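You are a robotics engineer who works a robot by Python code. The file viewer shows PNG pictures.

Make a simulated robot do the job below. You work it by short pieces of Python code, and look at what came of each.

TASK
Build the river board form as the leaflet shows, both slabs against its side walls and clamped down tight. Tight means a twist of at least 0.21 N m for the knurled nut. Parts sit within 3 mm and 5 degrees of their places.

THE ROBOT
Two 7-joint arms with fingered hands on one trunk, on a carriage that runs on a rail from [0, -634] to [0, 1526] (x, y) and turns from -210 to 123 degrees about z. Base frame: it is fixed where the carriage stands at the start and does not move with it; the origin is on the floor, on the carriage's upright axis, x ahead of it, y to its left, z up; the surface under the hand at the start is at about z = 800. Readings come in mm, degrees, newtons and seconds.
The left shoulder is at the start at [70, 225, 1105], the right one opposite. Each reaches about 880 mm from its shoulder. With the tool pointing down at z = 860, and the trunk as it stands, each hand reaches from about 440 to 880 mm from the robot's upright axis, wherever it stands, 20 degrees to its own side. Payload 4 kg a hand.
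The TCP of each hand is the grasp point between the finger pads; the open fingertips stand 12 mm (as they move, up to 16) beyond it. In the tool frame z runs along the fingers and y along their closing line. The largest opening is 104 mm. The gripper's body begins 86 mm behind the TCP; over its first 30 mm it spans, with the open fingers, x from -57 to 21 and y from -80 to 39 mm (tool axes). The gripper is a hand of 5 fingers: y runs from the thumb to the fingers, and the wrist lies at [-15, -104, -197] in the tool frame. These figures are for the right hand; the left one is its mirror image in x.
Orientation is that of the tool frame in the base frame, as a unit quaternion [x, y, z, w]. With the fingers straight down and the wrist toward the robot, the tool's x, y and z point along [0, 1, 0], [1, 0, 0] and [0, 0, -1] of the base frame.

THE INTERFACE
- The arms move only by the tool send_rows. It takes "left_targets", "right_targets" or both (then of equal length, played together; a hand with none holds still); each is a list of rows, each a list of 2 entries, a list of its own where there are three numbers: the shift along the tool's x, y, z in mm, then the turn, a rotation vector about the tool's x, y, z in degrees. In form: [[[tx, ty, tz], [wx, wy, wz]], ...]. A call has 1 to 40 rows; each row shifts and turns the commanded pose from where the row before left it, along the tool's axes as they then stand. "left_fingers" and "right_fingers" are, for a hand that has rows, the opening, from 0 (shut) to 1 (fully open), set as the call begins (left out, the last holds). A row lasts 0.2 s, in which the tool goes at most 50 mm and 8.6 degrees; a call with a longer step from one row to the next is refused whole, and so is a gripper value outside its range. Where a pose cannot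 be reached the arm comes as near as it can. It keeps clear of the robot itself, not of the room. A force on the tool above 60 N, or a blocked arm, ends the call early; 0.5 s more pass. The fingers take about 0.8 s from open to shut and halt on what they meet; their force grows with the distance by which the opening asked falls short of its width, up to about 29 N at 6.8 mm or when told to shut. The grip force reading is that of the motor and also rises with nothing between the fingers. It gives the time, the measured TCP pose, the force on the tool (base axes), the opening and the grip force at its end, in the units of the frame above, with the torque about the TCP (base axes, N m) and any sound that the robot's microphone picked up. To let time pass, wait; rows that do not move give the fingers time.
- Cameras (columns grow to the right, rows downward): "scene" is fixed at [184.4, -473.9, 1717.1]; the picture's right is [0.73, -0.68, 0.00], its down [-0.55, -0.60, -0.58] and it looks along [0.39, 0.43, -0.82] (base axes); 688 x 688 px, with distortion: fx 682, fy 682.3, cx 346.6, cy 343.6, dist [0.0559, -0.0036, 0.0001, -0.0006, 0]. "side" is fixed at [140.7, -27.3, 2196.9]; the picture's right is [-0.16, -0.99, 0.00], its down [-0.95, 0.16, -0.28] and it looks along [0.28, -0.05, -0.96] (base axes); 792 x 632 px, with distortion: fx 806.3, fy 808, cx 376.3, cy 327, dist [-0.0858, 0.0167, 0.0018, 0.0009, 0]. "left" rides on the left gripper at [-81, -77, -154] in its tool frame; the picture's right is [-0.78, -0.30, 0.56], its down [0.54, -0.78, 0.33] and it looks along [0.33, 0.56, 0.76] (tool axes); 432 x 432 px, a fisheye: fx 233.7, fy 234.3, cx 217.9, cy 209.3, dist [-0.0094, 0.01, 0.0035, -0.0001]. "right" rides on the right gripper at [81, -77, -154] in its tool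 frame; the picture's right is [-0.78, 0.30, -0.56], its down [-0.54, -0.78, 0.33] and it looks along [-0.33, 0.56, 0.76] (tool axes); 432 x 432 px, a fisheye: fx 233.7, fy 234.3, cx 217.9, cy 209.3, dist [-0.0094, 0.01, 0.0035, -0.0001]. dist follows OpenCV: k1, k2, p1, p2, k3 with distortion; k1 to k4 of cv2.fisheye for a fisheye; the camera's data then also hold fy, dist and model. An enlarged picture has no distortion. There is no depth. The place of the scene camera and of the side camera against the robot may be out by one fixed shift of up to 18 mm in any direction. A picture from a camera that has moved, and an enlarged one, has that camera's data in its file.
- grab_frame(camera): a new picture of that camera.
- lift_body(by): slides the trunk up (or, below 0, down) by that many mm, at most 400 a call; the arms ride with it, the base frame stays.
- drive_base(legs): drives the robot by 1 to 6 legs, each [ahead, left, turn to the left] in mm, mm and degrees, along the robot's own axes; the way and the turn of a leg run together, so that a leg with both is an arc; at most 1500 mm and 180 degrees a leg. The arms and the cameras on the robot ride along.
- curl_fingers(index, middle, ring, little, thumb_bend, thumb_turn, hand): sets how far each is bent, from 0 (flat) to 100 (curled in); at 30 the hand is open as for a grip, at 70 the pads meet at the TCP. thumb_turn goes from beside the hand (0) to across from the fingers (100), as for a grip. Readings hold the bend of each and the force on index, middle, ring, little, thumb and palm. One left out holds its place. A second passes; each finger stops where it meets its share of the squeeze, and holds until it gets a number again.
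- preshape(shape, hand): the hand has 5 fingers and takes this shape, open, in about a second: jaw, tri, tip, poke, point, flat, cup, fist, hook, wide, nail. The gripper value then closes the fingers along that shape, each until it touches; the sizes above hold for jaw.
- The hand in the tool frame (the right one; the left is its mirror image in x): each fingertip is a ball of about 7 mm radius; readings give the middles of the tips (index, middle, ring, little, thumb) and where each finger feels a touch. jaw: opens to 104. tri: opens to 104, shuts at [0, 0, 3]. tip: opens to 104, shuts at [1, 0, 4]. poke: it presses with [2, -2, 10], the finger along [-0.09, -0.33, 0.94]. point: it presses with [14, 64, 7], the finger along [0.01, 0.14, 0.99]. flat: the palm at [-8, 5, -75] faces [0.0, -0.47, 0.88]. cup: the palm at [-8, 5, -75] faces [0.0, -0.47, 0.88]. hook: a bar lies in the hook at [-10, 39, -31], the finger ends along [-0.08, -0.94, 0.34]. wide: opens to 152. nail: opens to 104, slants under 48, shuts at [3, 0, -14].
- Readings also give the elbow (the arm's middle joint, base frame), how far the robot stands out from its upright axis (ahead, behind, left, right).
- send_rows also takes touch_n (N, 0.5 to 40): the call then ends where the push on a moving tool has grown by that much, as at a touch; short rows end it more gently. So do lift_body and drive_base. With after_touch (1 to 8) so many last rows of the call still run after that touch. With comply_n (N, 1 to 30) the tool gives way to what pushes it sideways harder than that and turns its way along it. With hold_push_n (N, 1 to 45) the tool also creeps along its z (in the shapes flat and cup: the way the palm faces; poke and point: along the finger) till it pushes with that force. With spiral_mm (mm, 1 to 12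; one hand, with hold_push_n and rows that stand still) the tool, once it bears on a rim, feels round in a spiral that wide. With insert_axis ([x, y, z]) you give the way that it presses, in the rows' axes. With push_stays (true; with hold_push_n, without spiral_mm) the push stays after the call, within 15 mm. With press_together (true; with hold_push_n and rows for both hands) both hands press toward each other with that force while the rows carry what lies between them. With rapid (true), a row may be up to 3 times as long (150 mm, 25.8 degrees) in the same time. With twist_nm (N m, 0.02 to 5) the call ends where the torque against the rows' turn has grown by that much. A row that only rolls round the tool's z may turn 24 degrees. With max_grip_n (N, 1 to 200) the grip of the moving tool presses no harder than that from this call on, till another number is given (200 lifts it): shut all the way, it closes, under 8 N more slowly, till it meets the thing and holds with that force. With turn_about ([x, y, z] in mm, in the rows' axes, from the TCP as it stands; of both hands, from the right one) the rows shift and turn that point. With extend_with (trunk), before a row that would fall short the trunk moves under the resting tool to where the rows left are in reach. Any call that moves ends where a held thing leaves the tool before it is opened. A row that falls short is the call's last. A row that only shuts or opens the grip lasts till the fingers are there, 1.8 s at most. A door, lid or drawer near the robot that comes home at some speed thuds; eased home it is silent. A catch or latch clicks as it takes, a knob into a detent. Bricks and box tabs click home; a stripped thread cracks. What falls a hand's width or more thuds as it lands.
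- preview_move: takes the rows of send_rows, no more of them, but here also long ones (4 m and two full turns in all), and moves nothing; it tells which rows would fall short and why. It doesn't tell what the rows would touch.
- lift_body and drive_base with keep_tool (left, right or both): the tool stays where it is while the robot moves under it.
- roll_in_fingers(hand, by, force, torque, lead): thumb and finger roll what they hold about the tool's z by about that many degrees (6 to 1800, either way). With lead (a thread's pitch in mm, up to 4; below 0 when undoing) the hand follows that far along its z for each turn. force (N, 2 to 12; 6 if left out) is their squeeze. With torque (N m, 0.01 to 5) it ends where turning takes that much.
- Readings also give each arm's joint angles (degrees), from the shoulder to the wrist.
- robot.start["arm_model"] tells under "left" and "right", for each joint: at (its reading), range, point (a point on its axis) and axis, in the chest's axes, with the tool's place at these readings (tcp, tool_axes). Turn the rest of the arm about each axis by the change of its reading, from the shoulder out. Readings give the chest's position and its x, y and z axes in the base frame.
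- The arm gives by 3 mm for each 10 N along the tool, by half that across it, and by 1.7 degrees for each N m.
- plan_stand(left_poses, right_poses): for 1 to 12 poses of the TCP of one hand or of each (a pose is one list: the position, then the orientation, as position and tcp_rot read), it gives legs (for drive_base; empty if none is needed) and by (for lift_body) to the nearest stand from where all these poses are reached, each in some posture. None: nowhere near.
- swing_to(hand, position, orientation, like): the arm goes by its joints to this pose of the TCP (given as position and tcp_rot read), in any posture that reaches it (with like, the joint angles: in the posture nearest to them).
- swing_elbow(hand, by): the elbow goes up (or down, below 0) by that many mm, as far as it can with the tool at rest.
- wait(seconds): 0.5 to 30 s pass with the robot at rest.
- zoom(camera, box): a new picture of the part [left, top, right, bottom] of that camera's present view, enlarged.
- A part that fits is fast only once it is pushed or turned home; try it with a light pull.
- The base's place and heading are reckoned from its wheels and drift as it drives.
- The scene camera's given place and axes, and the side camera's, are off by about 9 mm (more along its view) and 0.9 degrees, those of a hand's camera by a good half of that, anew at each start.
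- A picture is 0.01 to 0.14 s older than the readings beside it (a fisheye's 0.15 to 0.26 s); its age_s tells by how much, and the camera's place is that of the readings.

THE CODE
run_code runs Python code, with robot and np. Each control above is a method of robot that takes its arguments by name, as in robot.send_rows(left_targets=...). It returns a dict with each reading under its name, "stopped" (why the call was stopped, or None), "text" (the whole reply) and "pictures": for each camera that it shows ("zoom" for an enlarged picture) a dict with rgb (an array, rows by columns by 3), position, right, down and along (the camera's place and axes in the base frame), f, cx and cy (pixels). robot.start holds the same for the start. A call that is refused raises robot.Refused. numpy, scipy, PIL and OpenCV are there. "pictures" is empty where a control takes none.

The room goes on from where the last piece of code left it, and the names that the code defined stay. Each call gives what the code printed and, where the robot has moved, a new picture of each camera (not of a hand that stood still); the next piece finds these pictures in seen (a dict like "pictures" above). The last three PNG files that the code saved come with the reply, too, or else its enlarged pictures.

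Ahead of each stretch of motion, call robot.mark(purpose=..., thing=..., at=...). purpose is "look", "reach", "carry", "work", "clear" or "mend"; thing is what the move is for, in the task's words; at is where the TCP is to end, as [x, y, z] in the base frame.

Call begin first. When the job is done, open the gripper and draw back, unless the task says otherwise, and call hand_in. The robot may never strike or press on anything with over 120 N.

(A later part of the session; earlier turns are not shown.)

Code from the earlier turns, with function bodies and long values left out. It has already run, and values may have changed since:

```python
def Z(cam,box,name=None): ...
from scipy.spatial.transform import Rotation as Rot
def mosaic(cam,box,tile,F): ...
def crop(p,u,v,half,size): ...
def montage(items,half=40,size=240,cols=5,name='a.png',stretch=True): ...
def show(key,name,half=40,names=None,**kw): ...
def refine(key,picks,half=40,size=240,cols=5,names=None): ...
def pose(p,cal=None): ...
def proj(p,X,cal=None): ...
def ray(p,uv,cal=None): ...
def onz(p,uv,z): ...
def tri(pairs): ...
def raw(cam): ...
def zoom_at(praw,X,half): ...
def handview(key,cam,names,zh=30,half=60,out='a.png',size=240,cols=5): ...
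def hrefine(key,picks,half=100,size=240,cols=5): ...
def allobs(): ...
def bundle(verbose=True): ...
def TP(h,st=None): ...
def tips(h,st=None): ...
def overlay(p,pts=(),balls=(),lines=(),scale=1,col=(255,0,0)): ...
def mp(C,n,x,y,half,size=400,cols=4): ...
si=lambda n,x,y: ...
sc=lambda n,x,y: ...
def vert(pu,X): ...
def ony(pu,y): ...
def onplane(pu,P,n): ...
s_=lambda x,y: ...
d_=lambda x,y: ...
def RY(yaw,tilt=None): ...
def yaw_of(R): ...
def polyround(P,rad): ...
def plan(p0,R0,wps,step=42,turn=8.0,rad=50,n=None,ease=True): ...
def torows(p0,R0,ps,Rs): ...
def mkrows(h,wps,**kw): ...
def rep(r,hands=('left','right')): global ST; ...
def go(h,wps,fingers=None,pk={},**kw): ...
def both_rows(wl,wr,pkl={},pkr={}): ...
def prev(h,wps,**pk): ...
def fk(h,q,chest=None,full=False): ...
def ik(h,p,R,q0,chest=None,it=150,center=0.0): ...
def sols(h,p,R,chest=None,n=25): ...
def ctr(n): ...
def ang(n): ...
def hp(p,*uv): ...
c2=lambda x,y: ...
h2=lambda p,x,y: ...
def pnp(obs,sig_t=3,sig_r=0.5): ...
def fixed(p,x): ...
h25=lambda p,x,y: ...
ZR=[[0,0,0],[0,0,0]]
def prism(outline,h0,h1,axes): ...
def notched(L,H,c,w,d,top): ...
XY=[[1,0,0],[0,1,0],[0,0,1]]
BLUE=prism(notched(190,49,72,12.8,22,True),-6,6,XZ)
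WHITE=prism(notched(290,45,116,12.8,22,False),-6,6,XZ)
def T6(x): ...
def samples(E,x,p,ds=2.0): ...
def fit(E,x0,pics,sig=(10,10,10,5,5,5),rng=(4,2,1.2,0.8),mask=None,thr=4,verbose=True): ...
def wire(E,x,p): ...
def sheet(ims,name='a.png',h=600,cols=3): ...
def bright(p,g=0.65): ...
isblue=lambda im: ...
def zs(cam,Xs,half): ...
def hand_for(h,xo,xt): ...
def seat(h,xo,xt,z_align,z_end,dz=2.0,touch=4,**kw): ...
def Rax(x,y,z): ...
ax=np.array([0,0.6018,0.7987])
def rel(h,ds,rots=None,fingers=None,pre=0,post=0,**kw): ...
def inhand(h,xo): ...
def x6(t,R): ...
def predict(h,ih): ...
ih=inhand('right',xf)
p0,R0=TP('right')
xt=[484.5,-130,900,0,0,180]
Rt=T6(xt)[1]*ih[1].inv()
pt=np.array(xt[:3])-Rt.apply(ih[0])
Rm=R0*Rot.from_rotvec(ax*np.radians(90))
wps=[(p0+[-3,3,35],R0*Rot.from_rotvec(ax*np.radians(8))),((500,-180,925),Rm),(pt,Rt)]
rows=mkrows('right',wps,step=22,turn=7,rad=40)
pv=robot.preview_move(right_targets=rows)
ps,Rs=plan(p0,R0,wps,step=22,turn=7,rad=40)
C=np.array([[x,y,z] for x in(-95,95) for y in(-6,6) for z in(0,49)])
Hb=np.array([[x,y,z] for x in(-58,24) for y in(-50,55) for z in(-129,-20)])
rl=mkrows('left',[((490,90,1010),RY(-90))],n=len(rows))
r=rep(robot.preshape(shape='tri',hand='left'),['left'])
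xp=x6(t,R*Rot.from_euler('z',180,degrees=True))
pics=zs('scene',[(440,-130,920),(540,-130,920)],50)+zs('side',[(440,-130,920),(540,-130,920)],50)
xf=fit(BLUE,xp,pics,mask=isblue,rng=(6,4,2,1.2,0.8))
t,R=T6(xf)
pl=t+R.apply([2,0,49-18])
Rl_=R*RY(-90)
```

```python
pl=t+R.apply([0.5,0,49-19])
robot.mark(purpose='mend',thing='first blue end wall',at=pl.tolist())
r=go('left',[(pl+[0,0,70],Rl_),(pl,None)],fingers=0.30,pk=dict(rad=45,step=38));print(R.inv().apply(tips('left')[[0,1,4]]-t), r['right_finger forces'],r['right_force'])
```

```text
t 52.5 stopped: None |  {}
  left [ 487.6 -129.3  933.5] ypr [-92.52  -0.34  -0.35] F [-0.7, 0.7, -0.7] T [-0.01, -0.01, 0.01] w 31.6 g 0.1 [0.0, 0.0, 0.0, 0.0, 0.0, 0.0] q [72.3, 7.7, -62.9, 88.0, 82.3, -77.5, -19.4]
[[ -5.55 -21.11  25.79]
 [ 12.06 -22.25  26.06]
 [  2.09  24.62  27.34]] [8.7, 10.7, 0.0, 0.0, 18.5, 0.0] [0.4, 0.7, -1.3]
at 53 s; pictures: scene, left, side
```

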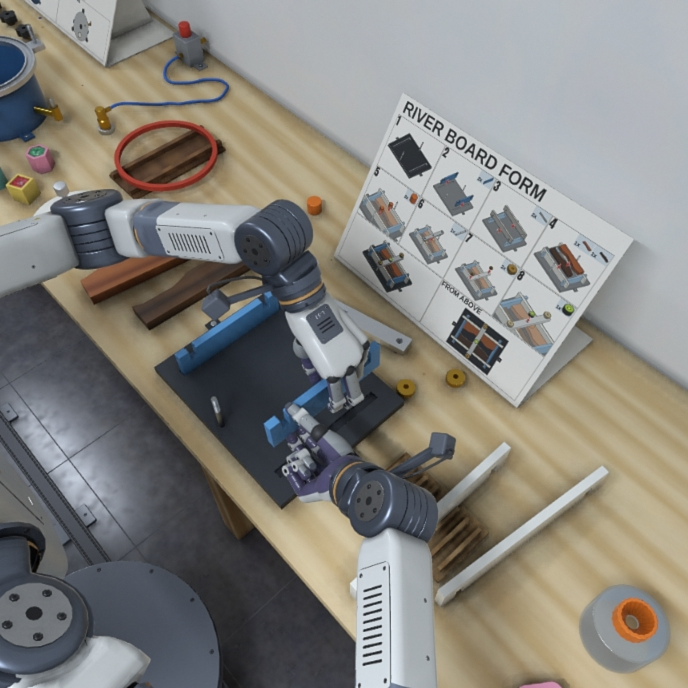

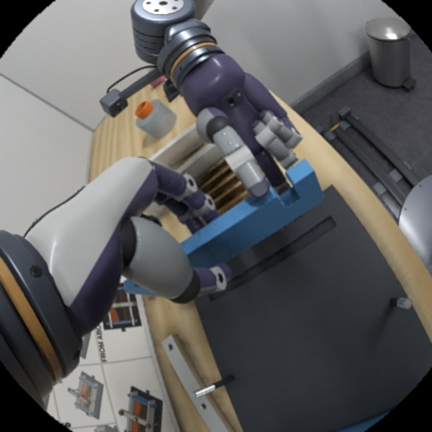

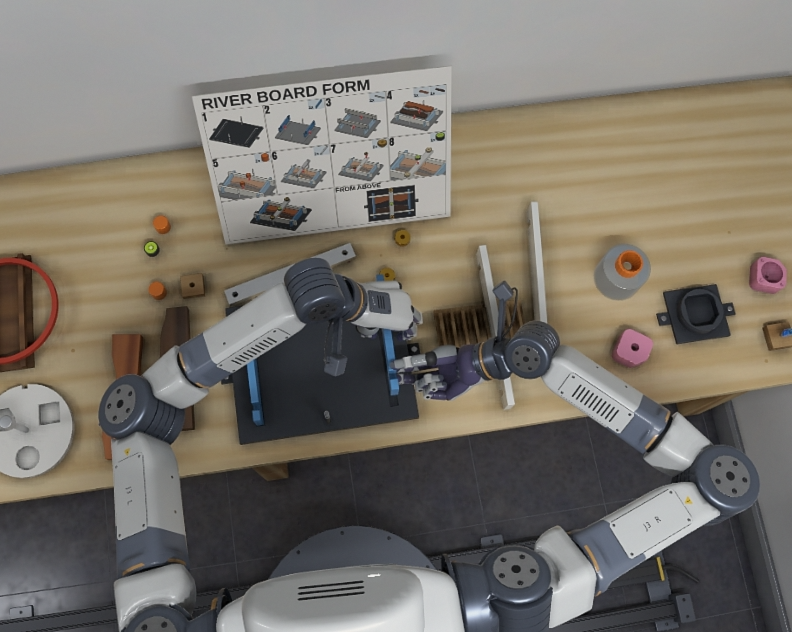

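```python
pics=zs('scene',[(440,-130,920),(540,-130,920)],50)+zs('side',[(440,-130,920),(540,-130,920)],50)
xf=fit(BLUE,xf,pics,mask=isblue,rng=(3,2,1.2,0.8));t,R=T6(xf);print(R.inv().apply(tips('left')[[0,1,4]]-t))
pp=pics[:1]+zs('left',[TP('left')[0]],60)+zs('right',[TP('left')[0]],70)
sheet([overlay(bright(p),lines=wire(BLUE,xf,p),balls=[(b,6) for b in tips('left')[[0,1,4]]]) for p in pp],cols=3,h=550)
```

```text
fit [ 484.99 -128.99  904.27   -0.54   -1.06   -1.45] n [202, 127, 229, 79] med 0.05426968257927273
[[ -5.7  -22.04  24.71]
 [ 11.87 -23.57  24.69]
 [  2.97  23.5   26.36]]
at 53 s; pictures: a.png
```

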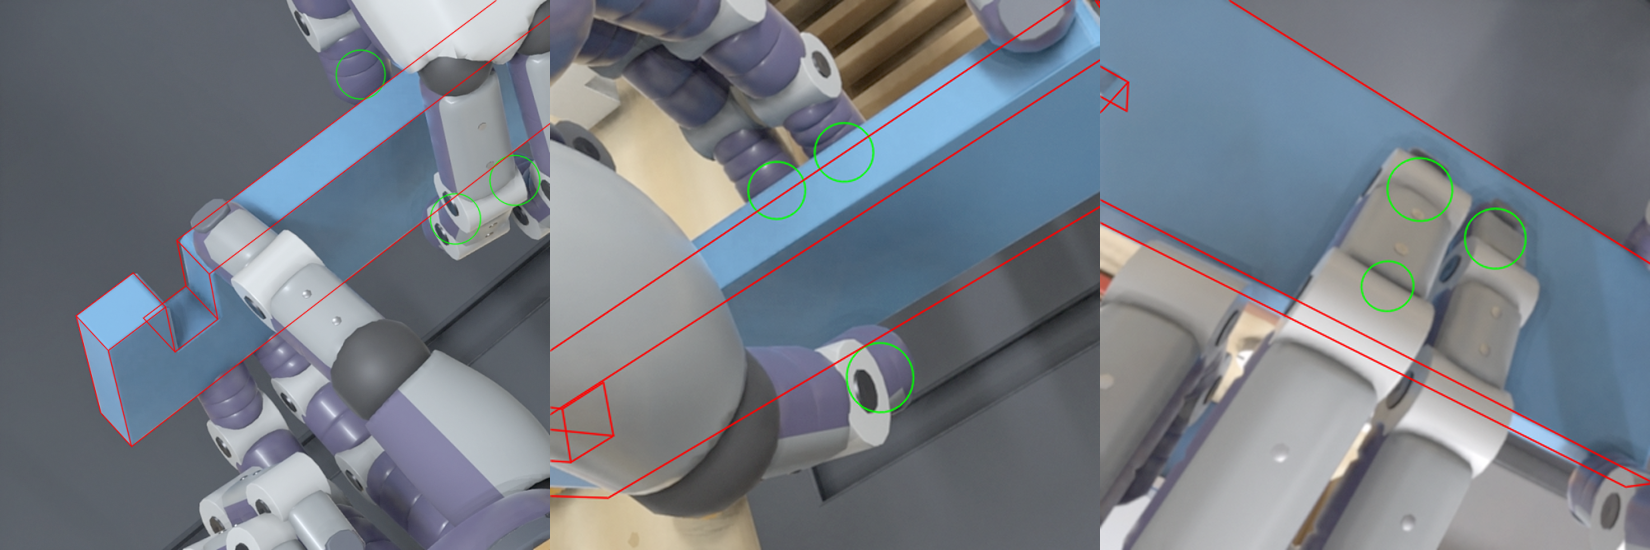

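```python
r=rel('left',[(-1.5,0,4)],rots=[RY(-91.6)],fingers=0.0,post=5,max_grip_n=14);print(r['left_fingertips'],r.get('left_touch'),r['right_finger forces'],r['right_force'])
```

```text
t 54.3 stopped: None |  {'left_mean force': [-0.1, -0.28, 0.24], 'right_mean force': [-0.19, 0.13, -0.72]}
  left [ 487.8 -129.4  936.6] ypr [-91.95   0.11   0.12] F [0.8, 0.3, 0.0] T [-0.04, -0.02, 0.0] w 8.0 g 14.2 [6.5, 6.0, 0.1, 0.1, 12.0, 0.0] q [72.8, 7.5, -62.8, 87.7, 82.5, -78.0, -18.7]
[[-8.7, 9.4, 4.3], [9.3, 8.7, 4.4], [25.1, -7.0, -60.1], [35.7, -6.6, -66.6], [0.5, -13.4, 1.5]] [[-9.5, 4.0, 3.7], [8.7, 3.3, 4.1], None, None, [0.1, -8.1, 2.5]] [8.4, 10.9, 0.0, 0.1, 18.7, 0.0] [-0.4, 0.4, -0.3]
at 54 s; pictures: scene, right, left, side
```

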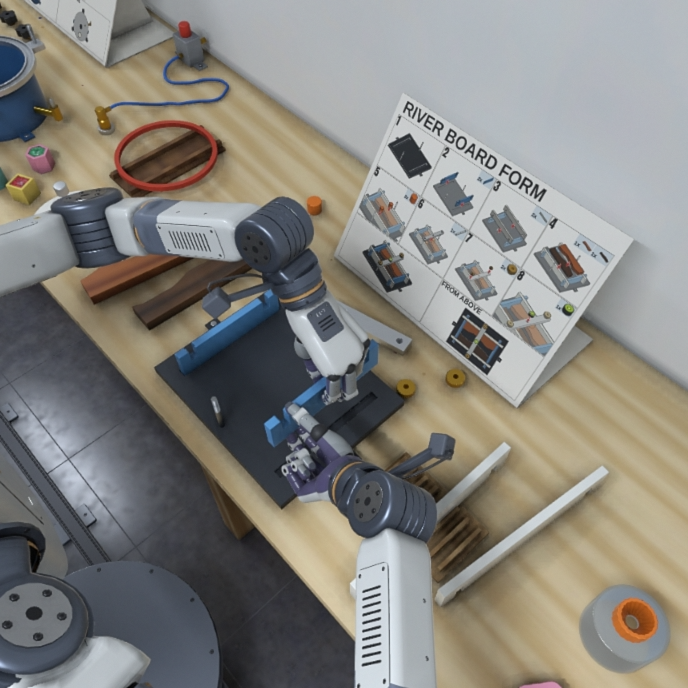

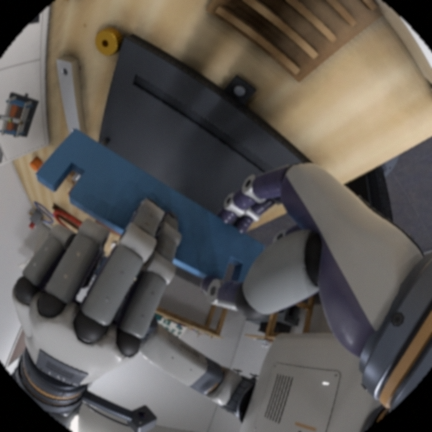

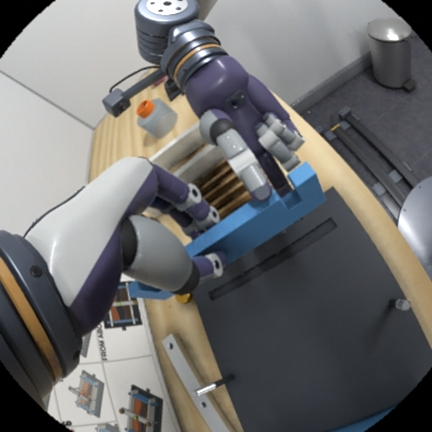

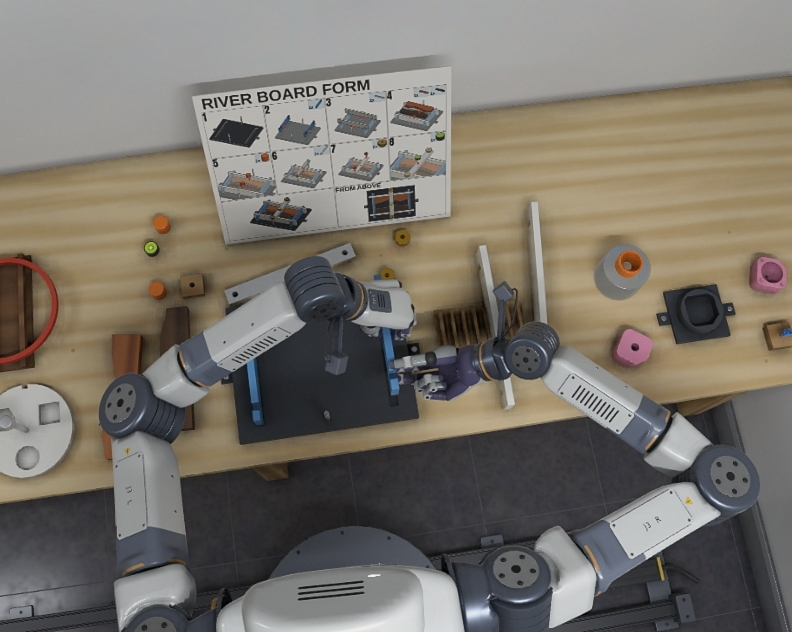

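```python
iswhite=lambda im:(np.abs(im[...,2].astype(int)-im[...,0])<14)&(im[...,1]>95)
pics=zs('scene',[(620,-325,830)],55)+zs('side',[(385,-325,830),(610,-325,830)],50)
xw1=fit(WHITE,[499,-325,807.3,0,0,-1.4],pics,sig=(10,10,0.3,0.3,0.1,5),mask=iswhite,rng=(4,2,1.2,0.8))
ims=[overlay(bright(p),lines=wire(WHITE,xw1,p)) for p in pics]
pics=zs('scene',[(460,-400,830),(690,-435,830)],55)+zs('side',[(690,-435,830)],50)
xw2=fit(WHITE,[572.7,-420.2,801,0,0,-7.9],pics,sig=(10,10,0.5,0.3,0.1,5),mask=iswhite,rng=(3,2,1.2,0.8))
ims+=[overlay(bright(p),lines=wire(WHITE,xw2,p)) for p in pics]
sheet(ims,cols=3,h=480)
```

```text
fit [ 499.   -324.97  807.32    0.14    0.24   -1.25] n [190, 81, 145] med 0.03587414664710023
fit [ 572.42 -420.3   801.5    -0.17    0.28   -7.92] n [157, 156, 141] med 0.04414864101846572
at 54 s; pictures: a.png
```

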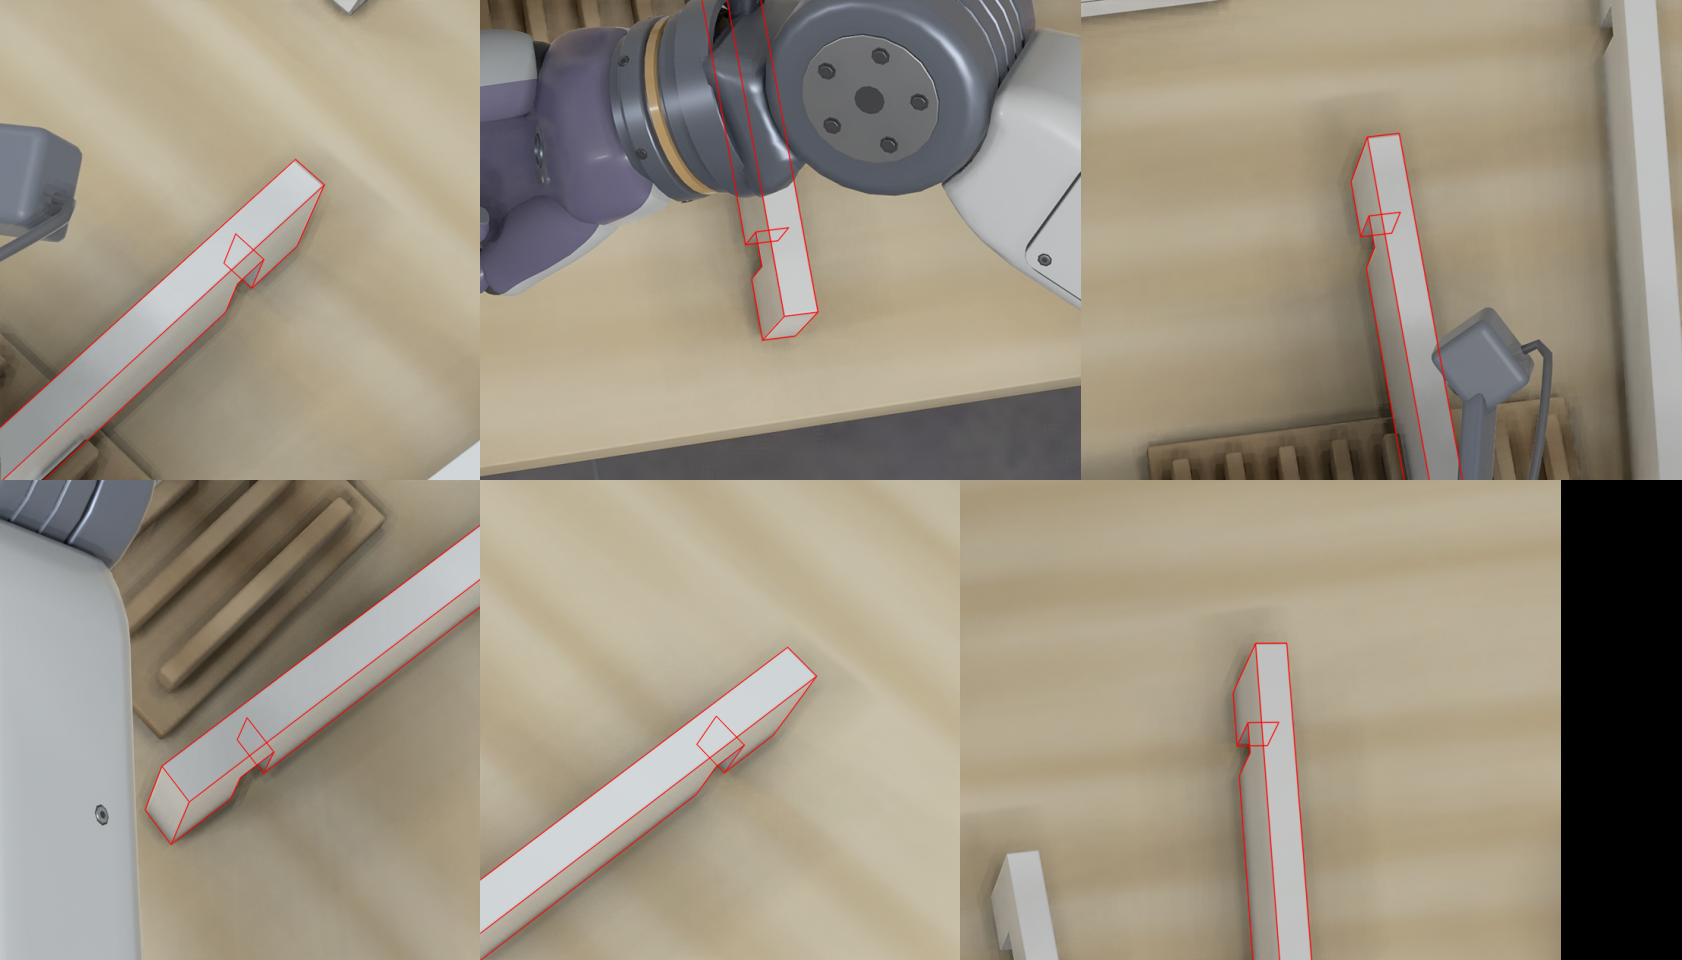

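```python
pics=zs('scene',[(440,-130,920),(540,-130,920)],50)+zs('side',[(440,-130,920),(540,-130,920)],50)
xf=fit(BLUE,xf,pics,mask=isblue,rng=(5,3,2,1.2,0.8))
GR=[484.7,-129.7]
ptl,Rtl=hand_for('left',xf,[*GR,824,0,0,0]);print(ptl,yaw_of(Rtl))
p0,R0=TP('right');t,R=T6(xw1);pw=t+R.apply([29,0,45-17]);Rw=RY(90+xw1[5]);print(pw)
Rm=Rw*Rot.from_rotvec(ax*np.radians(90))
wps=[(p0+[0,-55,4],R0),((480,-270,955),Rm),(pw+[0,0,95],Rw),(pw+[0,0,25],Rw)]
rr=[ZR]*2+mkrows('right',wps,step=36,turn=8,rad=35)
rl=[ZR]*8+mkrows('left',[(ptl,Rtl)],n=10);rl+=[ZR]*(len(rr)-len(rl))
print(len(rr),robot.preview_move(left_targets=rl,right_targets=rr)['text'])
```

```text
fit [ 484.97 -127.14  904.1    -0.51   -0.74   -0.05] n [200, 119, 219, 75] med 0.050717640716750334
[ 487.94 -132.25  856.44] [-91.9    0.85   0.63]
[ 528.1  -325.68  835.2 ]
31 every row is in reach
left fingertips at the last pose, as now bent (base frame): [[476.0, -141.0, 852.0], [494.0, -142.0, 852.0], [512.0, -127.0, 916.0], [523.0, -127.0, 922.0], [486.0, -119.0, 854.0]]
right fingertips at the last pose, as now bent (base frame): [[520.0, -294.0, 855.0], [536.0, -295.0, 856.0], [553.0, -331.0, 925.0], [565.0, -333.0, 930.0], [527.0, -353.0, 856.0]]
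at 54 s; pictures: scene, side, 299_zoom.png, 300_zoom.png, 301_zoom.png
```

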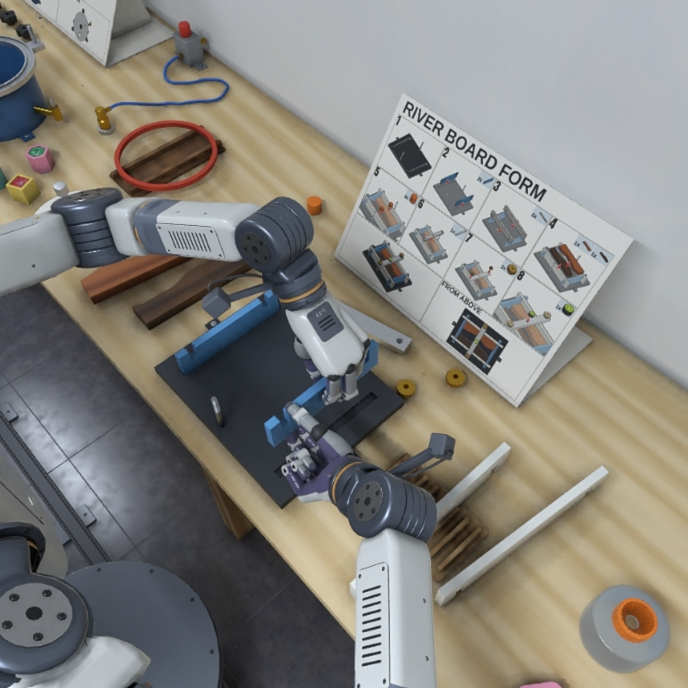

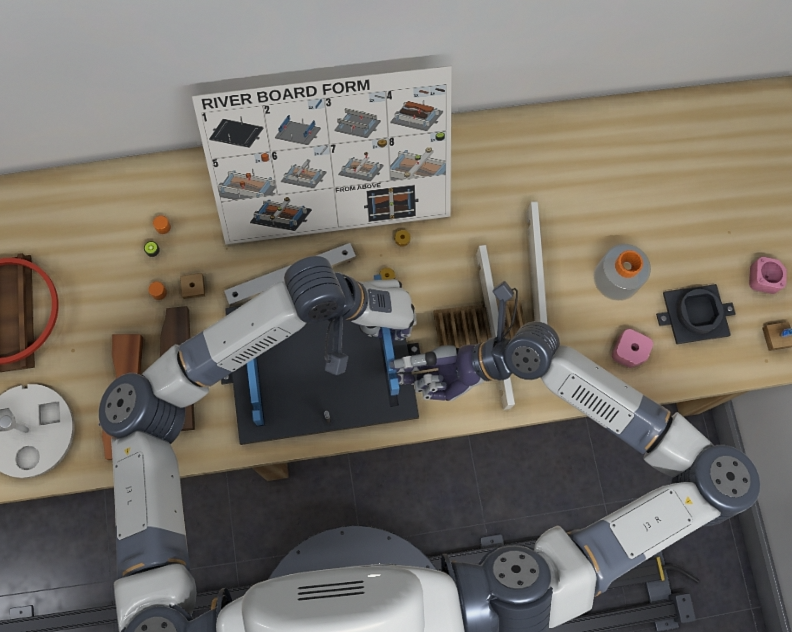

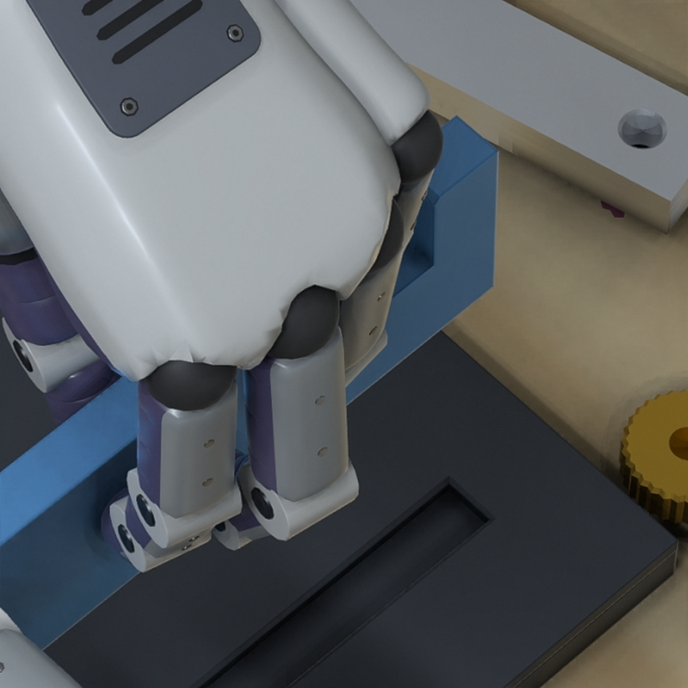

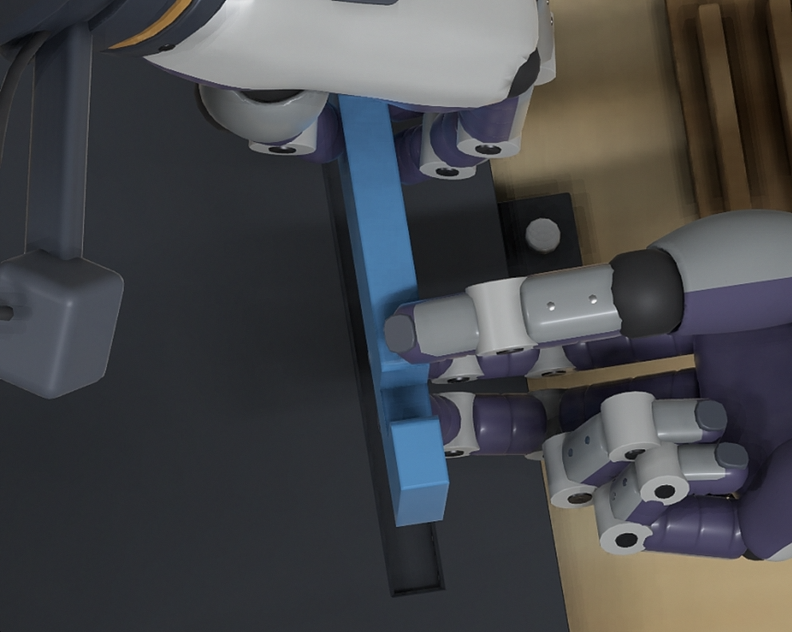

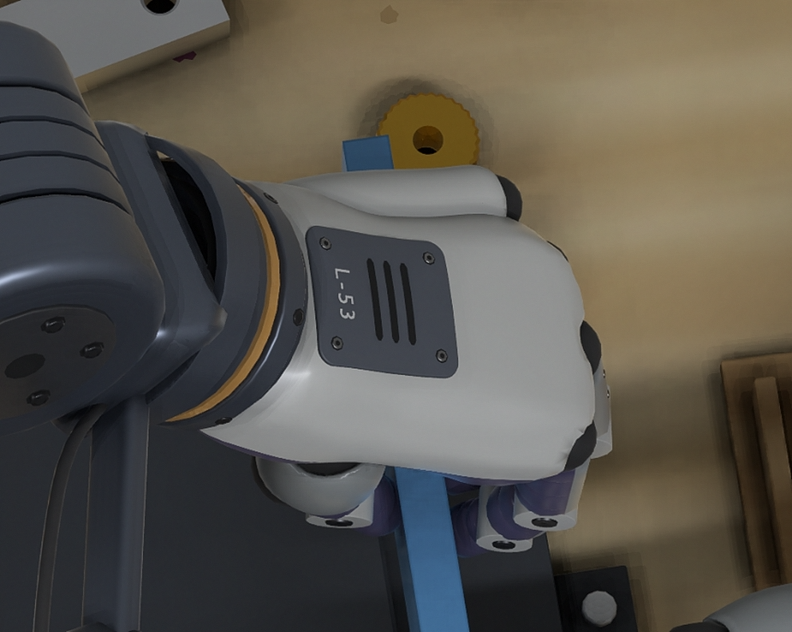

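```python
robot.mark(purpose='carry',thing='first blue end wall',at=[ptl[0],ptl[1],844])
r=rep(robot.send_rows(left_targets=rl,right_targets=rr,right_fingers=0.64));print(r['left_fingertips'],r.get('left_touch'))
pics=zs('scene',[(440,-130,845),(540,-130,845)],50)+zs('side',[(440,-130,845),(540,-130,845)],50)
xf=fit(BLUE,[*GR,824,0,0,0],pics,mask=isblue,rng=(6,4,2,1.2,0.8))
sheet([overlay(bright(p),lines=wire(BLUE,xf,p)) for p in pics],cols=2,h=500)
```

```text
t 61.5 stopped: None |  {}
  left [ 485.5 -133.5  854.9] ypr [-91.5    0.91   0.81] F [-0.3, 0.2, -0.6] T [-0.02, -0.02, 0.04] w 6.9 g 13.8 [6.3, 6.3, 0.1, 0.0, 12.5, 0.0] q [66.3, 8.2, -67.8, 86.5, 78.3, -71.9, -21.4]
  right [ 529.  -327.4  858.9] ypr [88.85  0.35 -0.23] F [-0.1, -0.5, 0.5] T [-0.01, -0.02, 0.01] w 69.0 g 0.0 [0.0, 0.0, 0.1, 0.0, 0.0, 0.0] q [55.2, 58.4, -47.2, 84.0, 105.9, -87.2, -69.3]
[[-8.7, 9.4, 4.3], [9.3, 8.7, 4.4], [25.0, -3.2, -66.0], [36.6, -5.1, -71.1], [0.5, -13.4, 1.5]] [[-8.5, 3.9, 4.5], [8.8, 4.2, 4.9], None, None, [-0.4, -7.8, 3.6]]
fit [ 483.37 -128.5   822.9     1.97   -0.7    -0.26] n [227, 125, 228, 77] med 0.05943081416714475
at 62 s; pictures: scene, right, left, side, a.png
```

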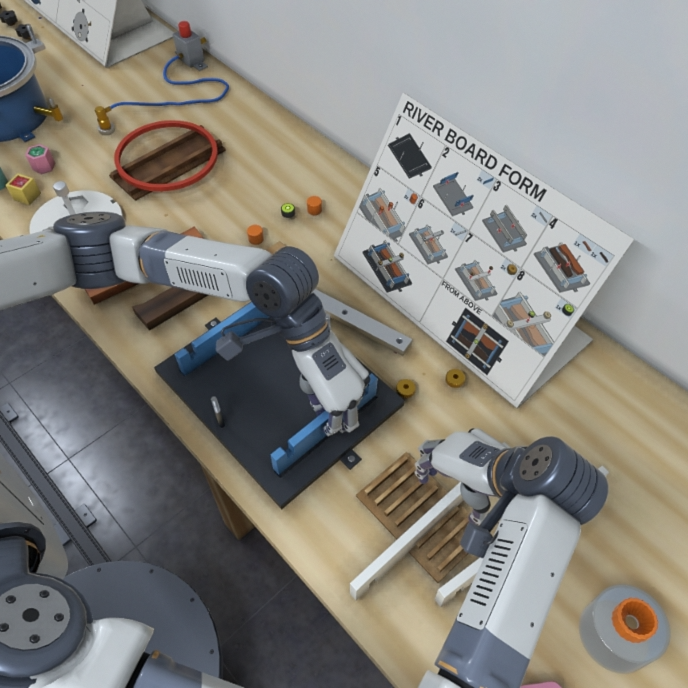

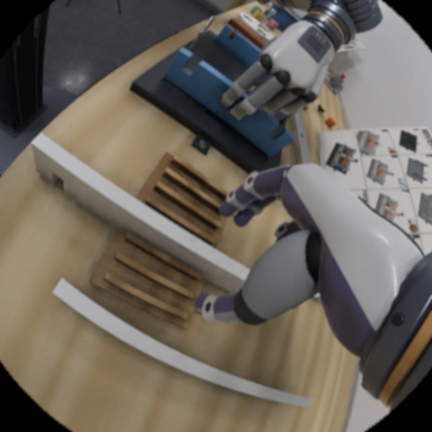

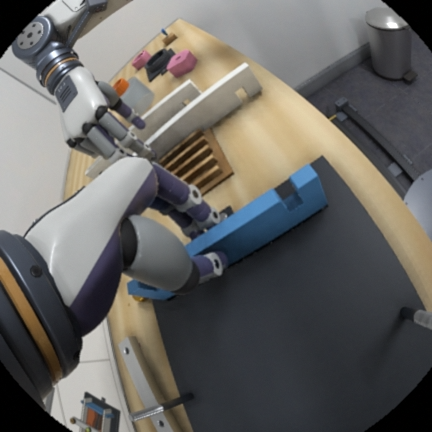

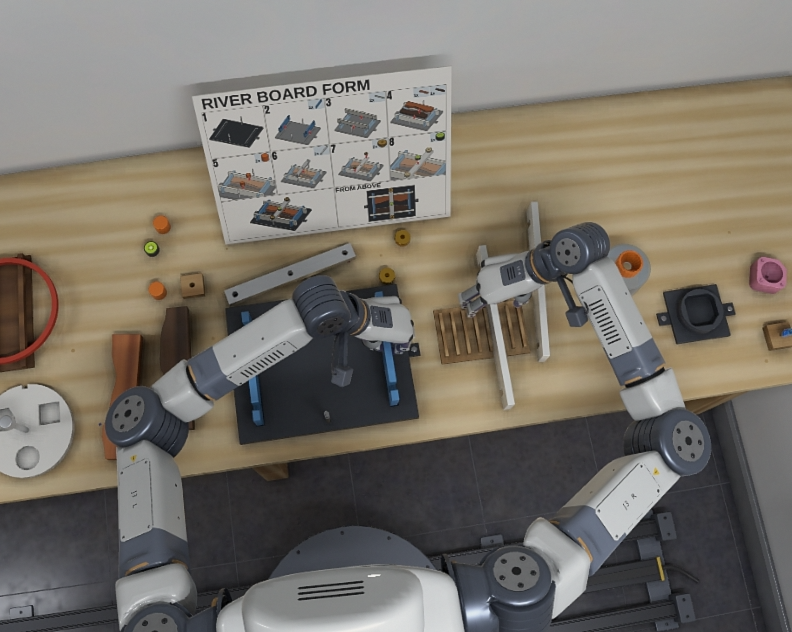

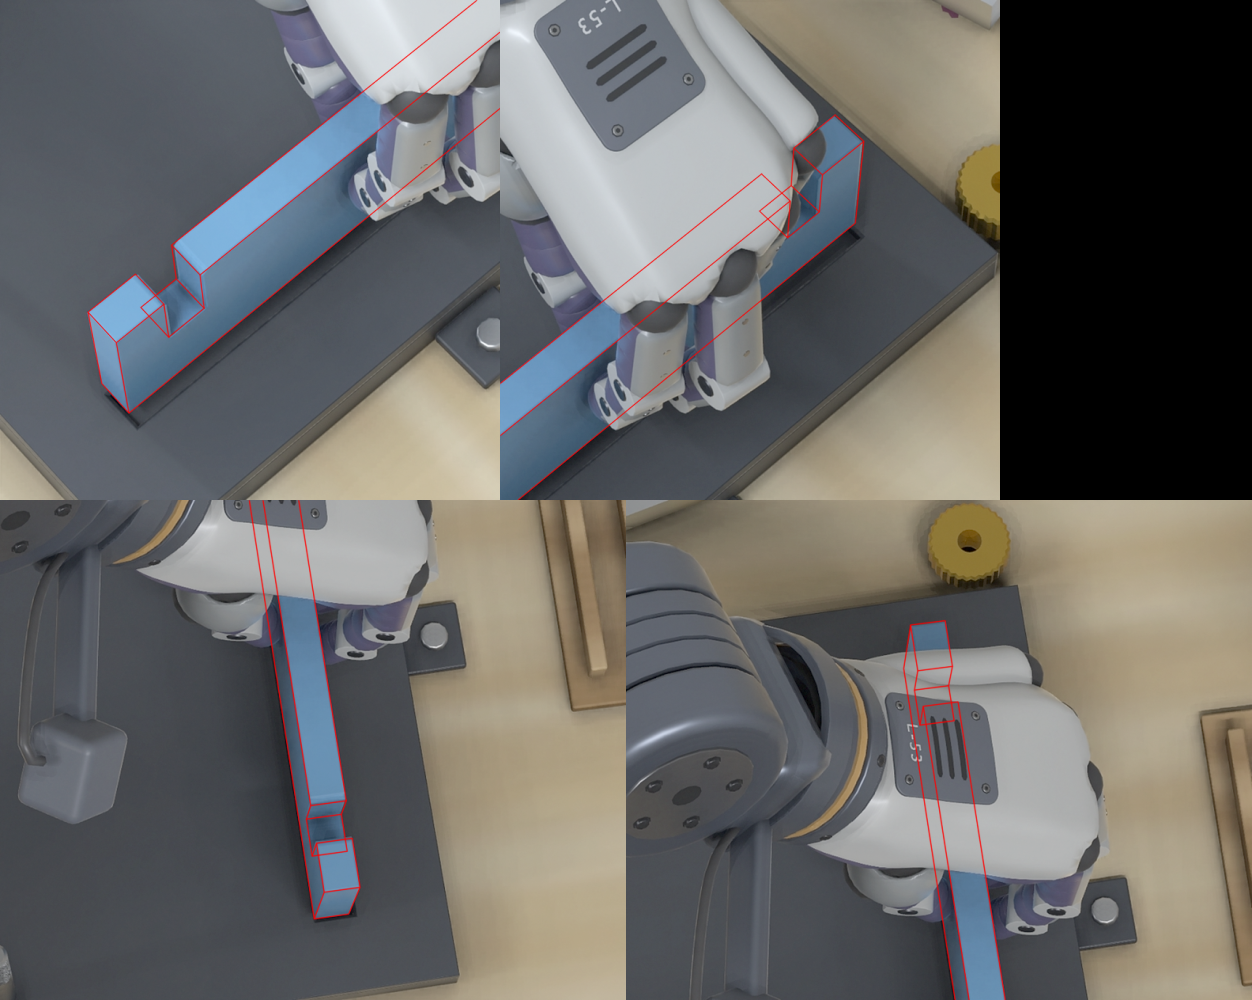

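```python
r=seat('left',xf,[*GR,0,0,0,0],819,807.5,touch=5)
pics=zs('scene',[(440,-130,845),(540,-130,845)],50)+zs('side',[(440,-130,845),(540,-130,845)],50)
xf=fit(BLUE,[*GR,813,0,0,0],pics,mask=isblue,rng=(6,4,2,1.2,0.8))
sheet([overlay(bright(p),lines=wire(BLUE,xf,p)) for p in pics],cols=2,h=500)
```

```text
t 63.2 stopped: None |  {}
  left [ 488.7 -133.6  843.7] ypr [-91.47   1.51  -1.47] F [0.1, 0.9, 3.9] T [0.03, -0.02, -0.02] w 6.9 g 14.0 [6.1, 6.0, 0.1, 0.0, 13.9, 0.0] q [64.1, 8.7, -67.2, 85.5, 78.8, -69.8, -23.9]
fit [ 485.34 -130.03  811.49    0.63    0.05    0.06] n [184, 100, 219, 71] med 0.07926837812911028
at 63 s; pictures: scene, left, side, a.png
```

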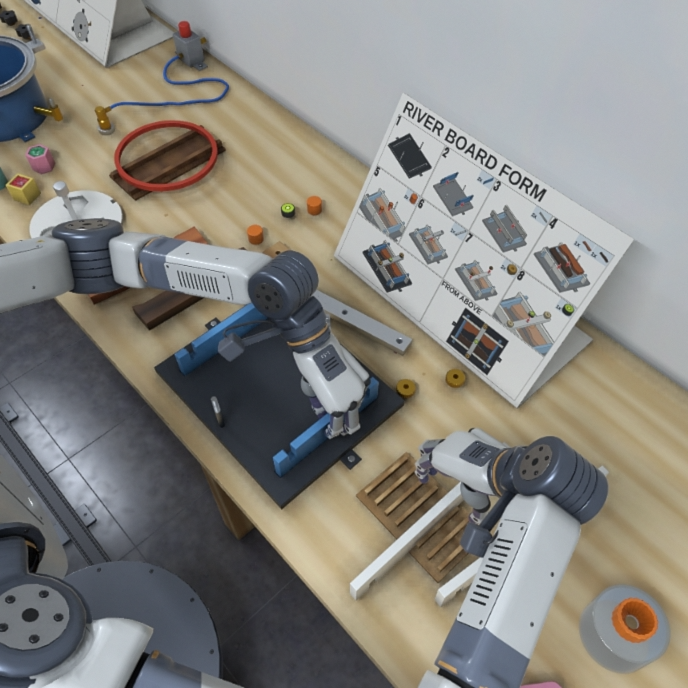

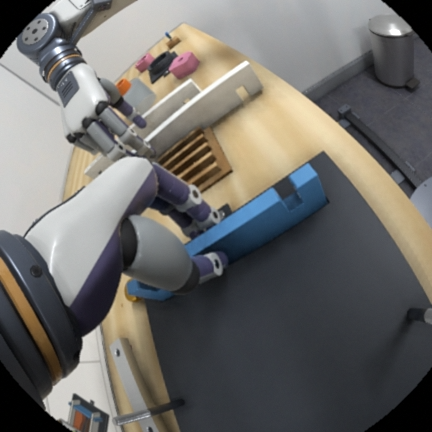

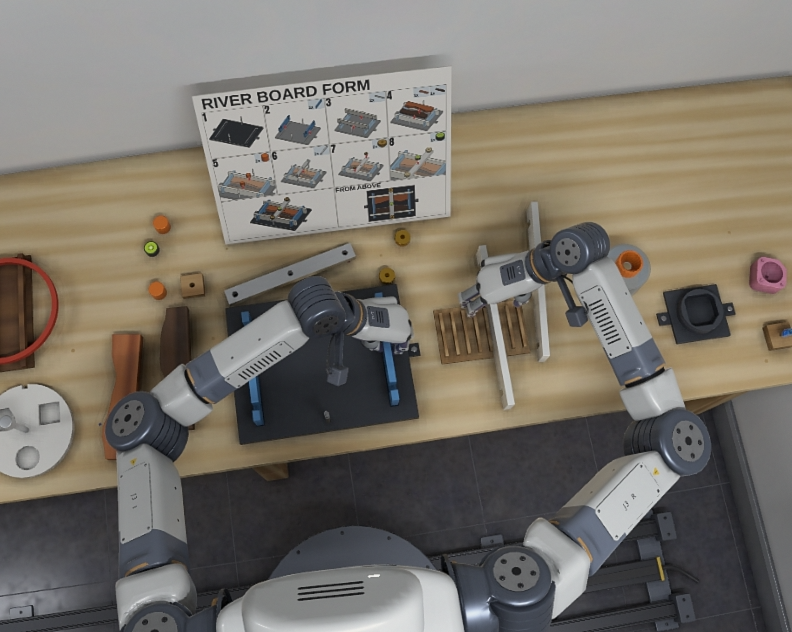

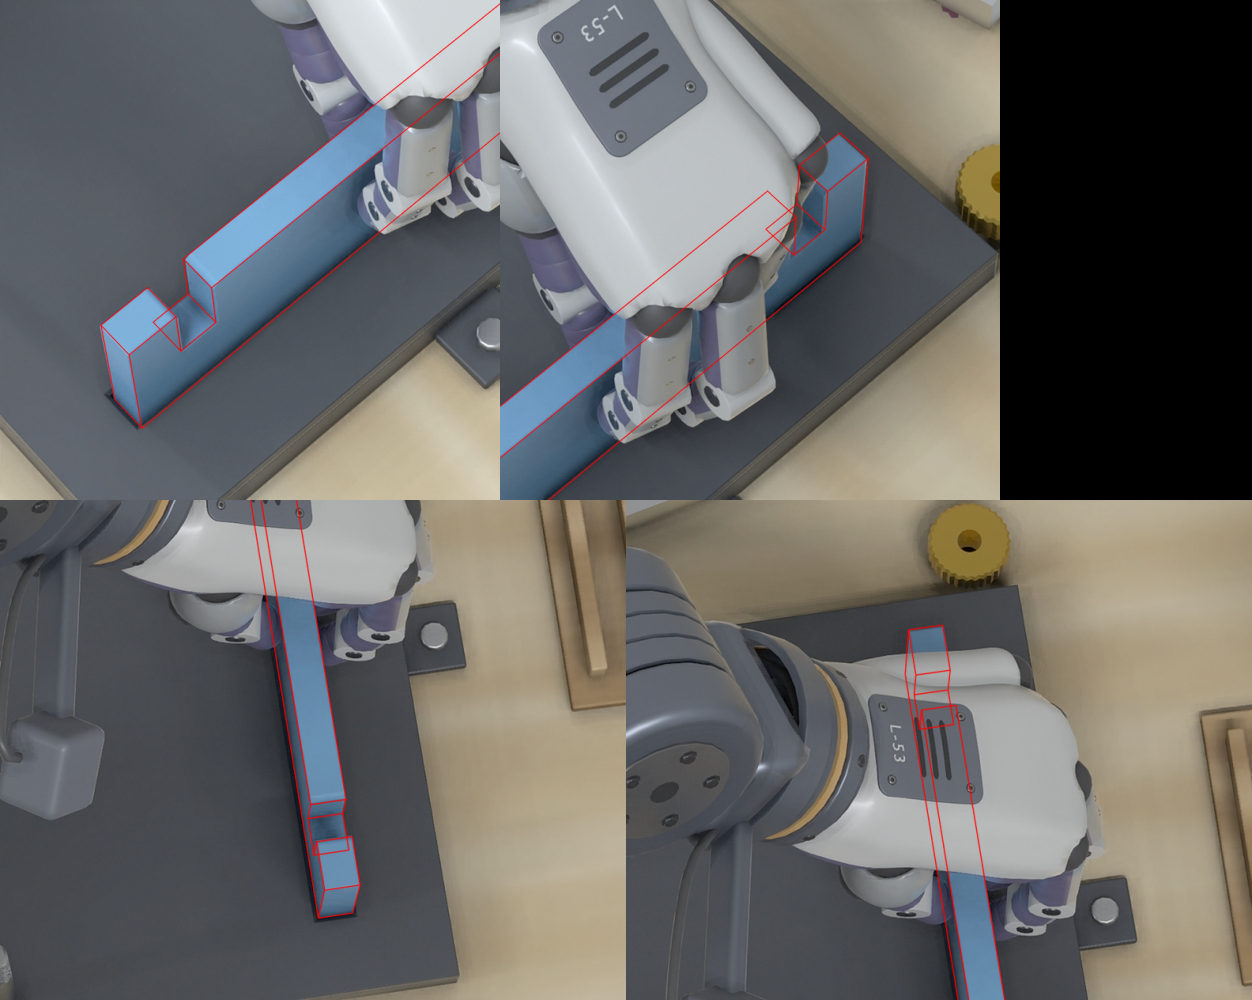

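```python
zs_=821.3
def slab_model(px):
    O=np.array([onz(*s_(*q),zs_) for q in px]);e=O[1]-O[0];L=np.linalg.norm(e);e/=L;n=np.array([-e[1],e[0],0]);c=(O[0]+O[1])/2
    loc=np.c_[(O-c)@e,(O-c)@n];loc[:,0]=np.r_[-109,109,np.linspace(109,-109,13)];print(L,loc[:,1])
    a=loc[:,0]*np.roll(loc[:,1],-1)-loc[:,1]*np.roll(loc[:,0],-1);com=((loc+np.roll(loc,-1,0))*a[:,None]).sum(0)/(3*a.sum());print('com',com)
    return loc,prism(loc,0,20,XY),np.array([c[0],c[1],801.3,0,0,np.degrees(np.arctan2(e[1],e[0]))])
darkL,DARK,xd=slab_model([(427,632),(1077,243),(1004,174),(948,198),(886,214),(826,240),(773,269),(716,295),(666,328),(626,374),(581,415),(524,447),(466,481),(412,512),(342,533)])
redL,RED,xr=slab_model([(101,478),(792,153),(714,52),(662,81),(609,107),(563,143),(516,180),(459,205),(395,221),(337,243),(276,264),(206,279),(145,306),(94,346),(39,380)])
print(xd,xr)
t,R=T6(xr);pr_=t+R.apply([0,21,0])
p0,R0=TP('left')
robot.mark(purpose='clear',thing='first blue end wall',at=[pr_[0],pr_[1],920])
rl=[ZR]+mkrows('left',[((p0[0],p0[1],935),RY(-91)),((pr_[0],pr_[1],935),RY(-90+xr[5]))],rad=50)
rr=mkrows('right',[(pw,Rw)],n=5);rr=[ZR]*3+rr;rr+=[ZR]*(len(rl)-len(rr))
r=rep(robot.send_rows(left_targets=rl,right_targets=rr,left_fingers=0.58,right_fingers=0.27))
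```

```text
217.73615599555734 [ 0.   -0.   36.08 38.95 45.54 48.45 49.04 51.34 50.07 42.85 38.22 38.64 38.62 38.8  44.92]
com [ 2.19 21.98]
216.94807390660813 [-0.    0.   50.35 48.41 47.78 42.29 36.68 37.15 42.03 43.72 46.25 52.39 52.72 46.79 43.71]
com [-1.63 22.88]
[509.5  211.24 801.3    0.     0.    -2.47] [471.42 307.69 801.3    0.     0.    -8.26]
t 68.2 stopped: None |  {}
  left [468.8 330.1 934. ] ypr [-98.15   0.12  -0.11] F [-1.2, -0.6, -0.3] T [-0.01, 0.01, 0.02] w 60.1 g 0.1 [0.0, 0.0, 0.1, 0.1, 0.0, 0.0] q [56.3, 64.4, -40.9, 94.4, 113.0, -97.0, -67.9]
  right [ 527.5 -326.2  833.3] ypr [88.85 -0.12  0.11] F [0.1, 0.4, -0.3] T [0.0, 0.01, 0.01] w 27.5 g 0.1 [0.0, 0.1, 0.0, 0.0, 0.0, 0.0] q [52.3, 58.2, -47.3, 83.5, 105.4, -84.5, -71.6]
at 68 s; pictures: scene, right, left, side
```

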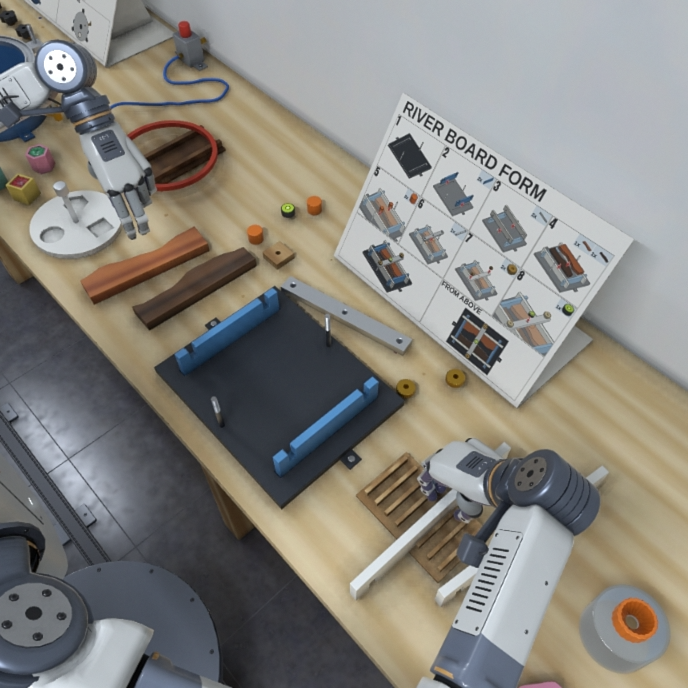

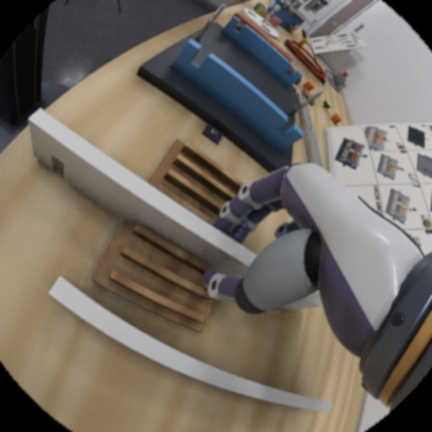

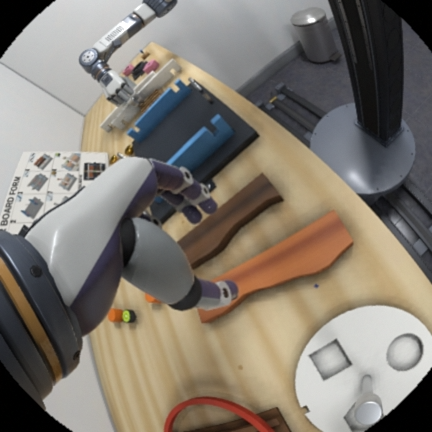

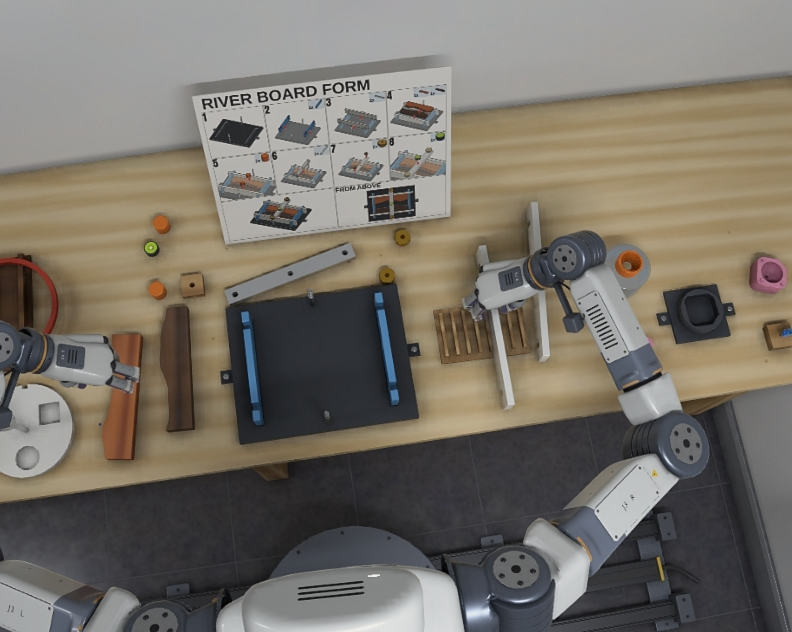

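```python
BLUE_IN=[(np.r_[A[:2],max(A[2],6)],np.r_[B[:2],max(B[2],6)],n1,n2) for A,B,n1,n2 in BLUE if max(A[2],B[2])>1]
ims=[]
pics=zs('scene',[(430,102,845),(540,102,845)],50)+zs('side',[(430,102,845),(540,102,845)],50)
xBL=fit(BLUE_IN,[484.9,102.3,811.5,0,0,0],pics,mask=isblue,rng=(2,1.2,0.8))
ims+=[overlay(bright(p),lines=wire(BLUE_IN,xBL,p)) for p in pics[:2]]
pics=zs('scene',[(430,-130,845),(540,-130,845)],55)+zs('side',[(430,-130,845),(540,-130,845)],50)
xBR=fit(BLUE_IN,[485,-130,811.5,0,0,0],pics,mask=isblue,rng=(2,1.2,0.8))
ims+=[overlay(bright(p),lines=wire(BLUE_IN,xBR,p)) for p in pics[:2]]
sheet(ims,cols=2,h=600)
robot.mark(purpose='reach',thing='first white side wall',at=pw.tolist())
r=rep(robot.send_rows(right_targets=[ZR]*5,right_fingers=0.0,max_grip_n=18),['right']);print(r['right_fingertips'],r.get('right_touch'))
```

```text
fit [484.88 102.17 811.09  -0.03   0.19   0.03] n [201, 173, 197, 185] med 0.10701155629631301
fit [ 485.2  -129.98  811.51    0.2    -0.05   -0.  ] n [206, 185, 203, 189] med 0.0456756997998684
t 70.2 stopped: None |  {'left_mean force': [0.12, -0.31, -0.06], 'right_mean force': [0.01, -0.02, 0.06]}
  right [ 527.6 -326.3  833. ] ypr [88.85 -0.12  0.11] F [0.1, 0.5, 0.0] T [0.0, 0.04, 0.01] w 7.4 g 18.1 [9.0, 7.4, 0.1, 0.0, 16.5, 0.0] q [52.3, 58.2, -47.3, 83.5, 105.4, -84.5, -71.6]
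[[8.2, 10.5, 4.0], [-9.6, 10.6, 3.5], [-24.4, -7.1, -62.6], [-35.8, -6.5, -67.8], [0.2, -10.8, 3.4]] [[6.7, 5.6, 4.0], [-7.9, 6.1, 3.1], None, None, [-0.4, -5.8, 2.8]]
at 70 s; pictures: scene, right, side, a.png
```

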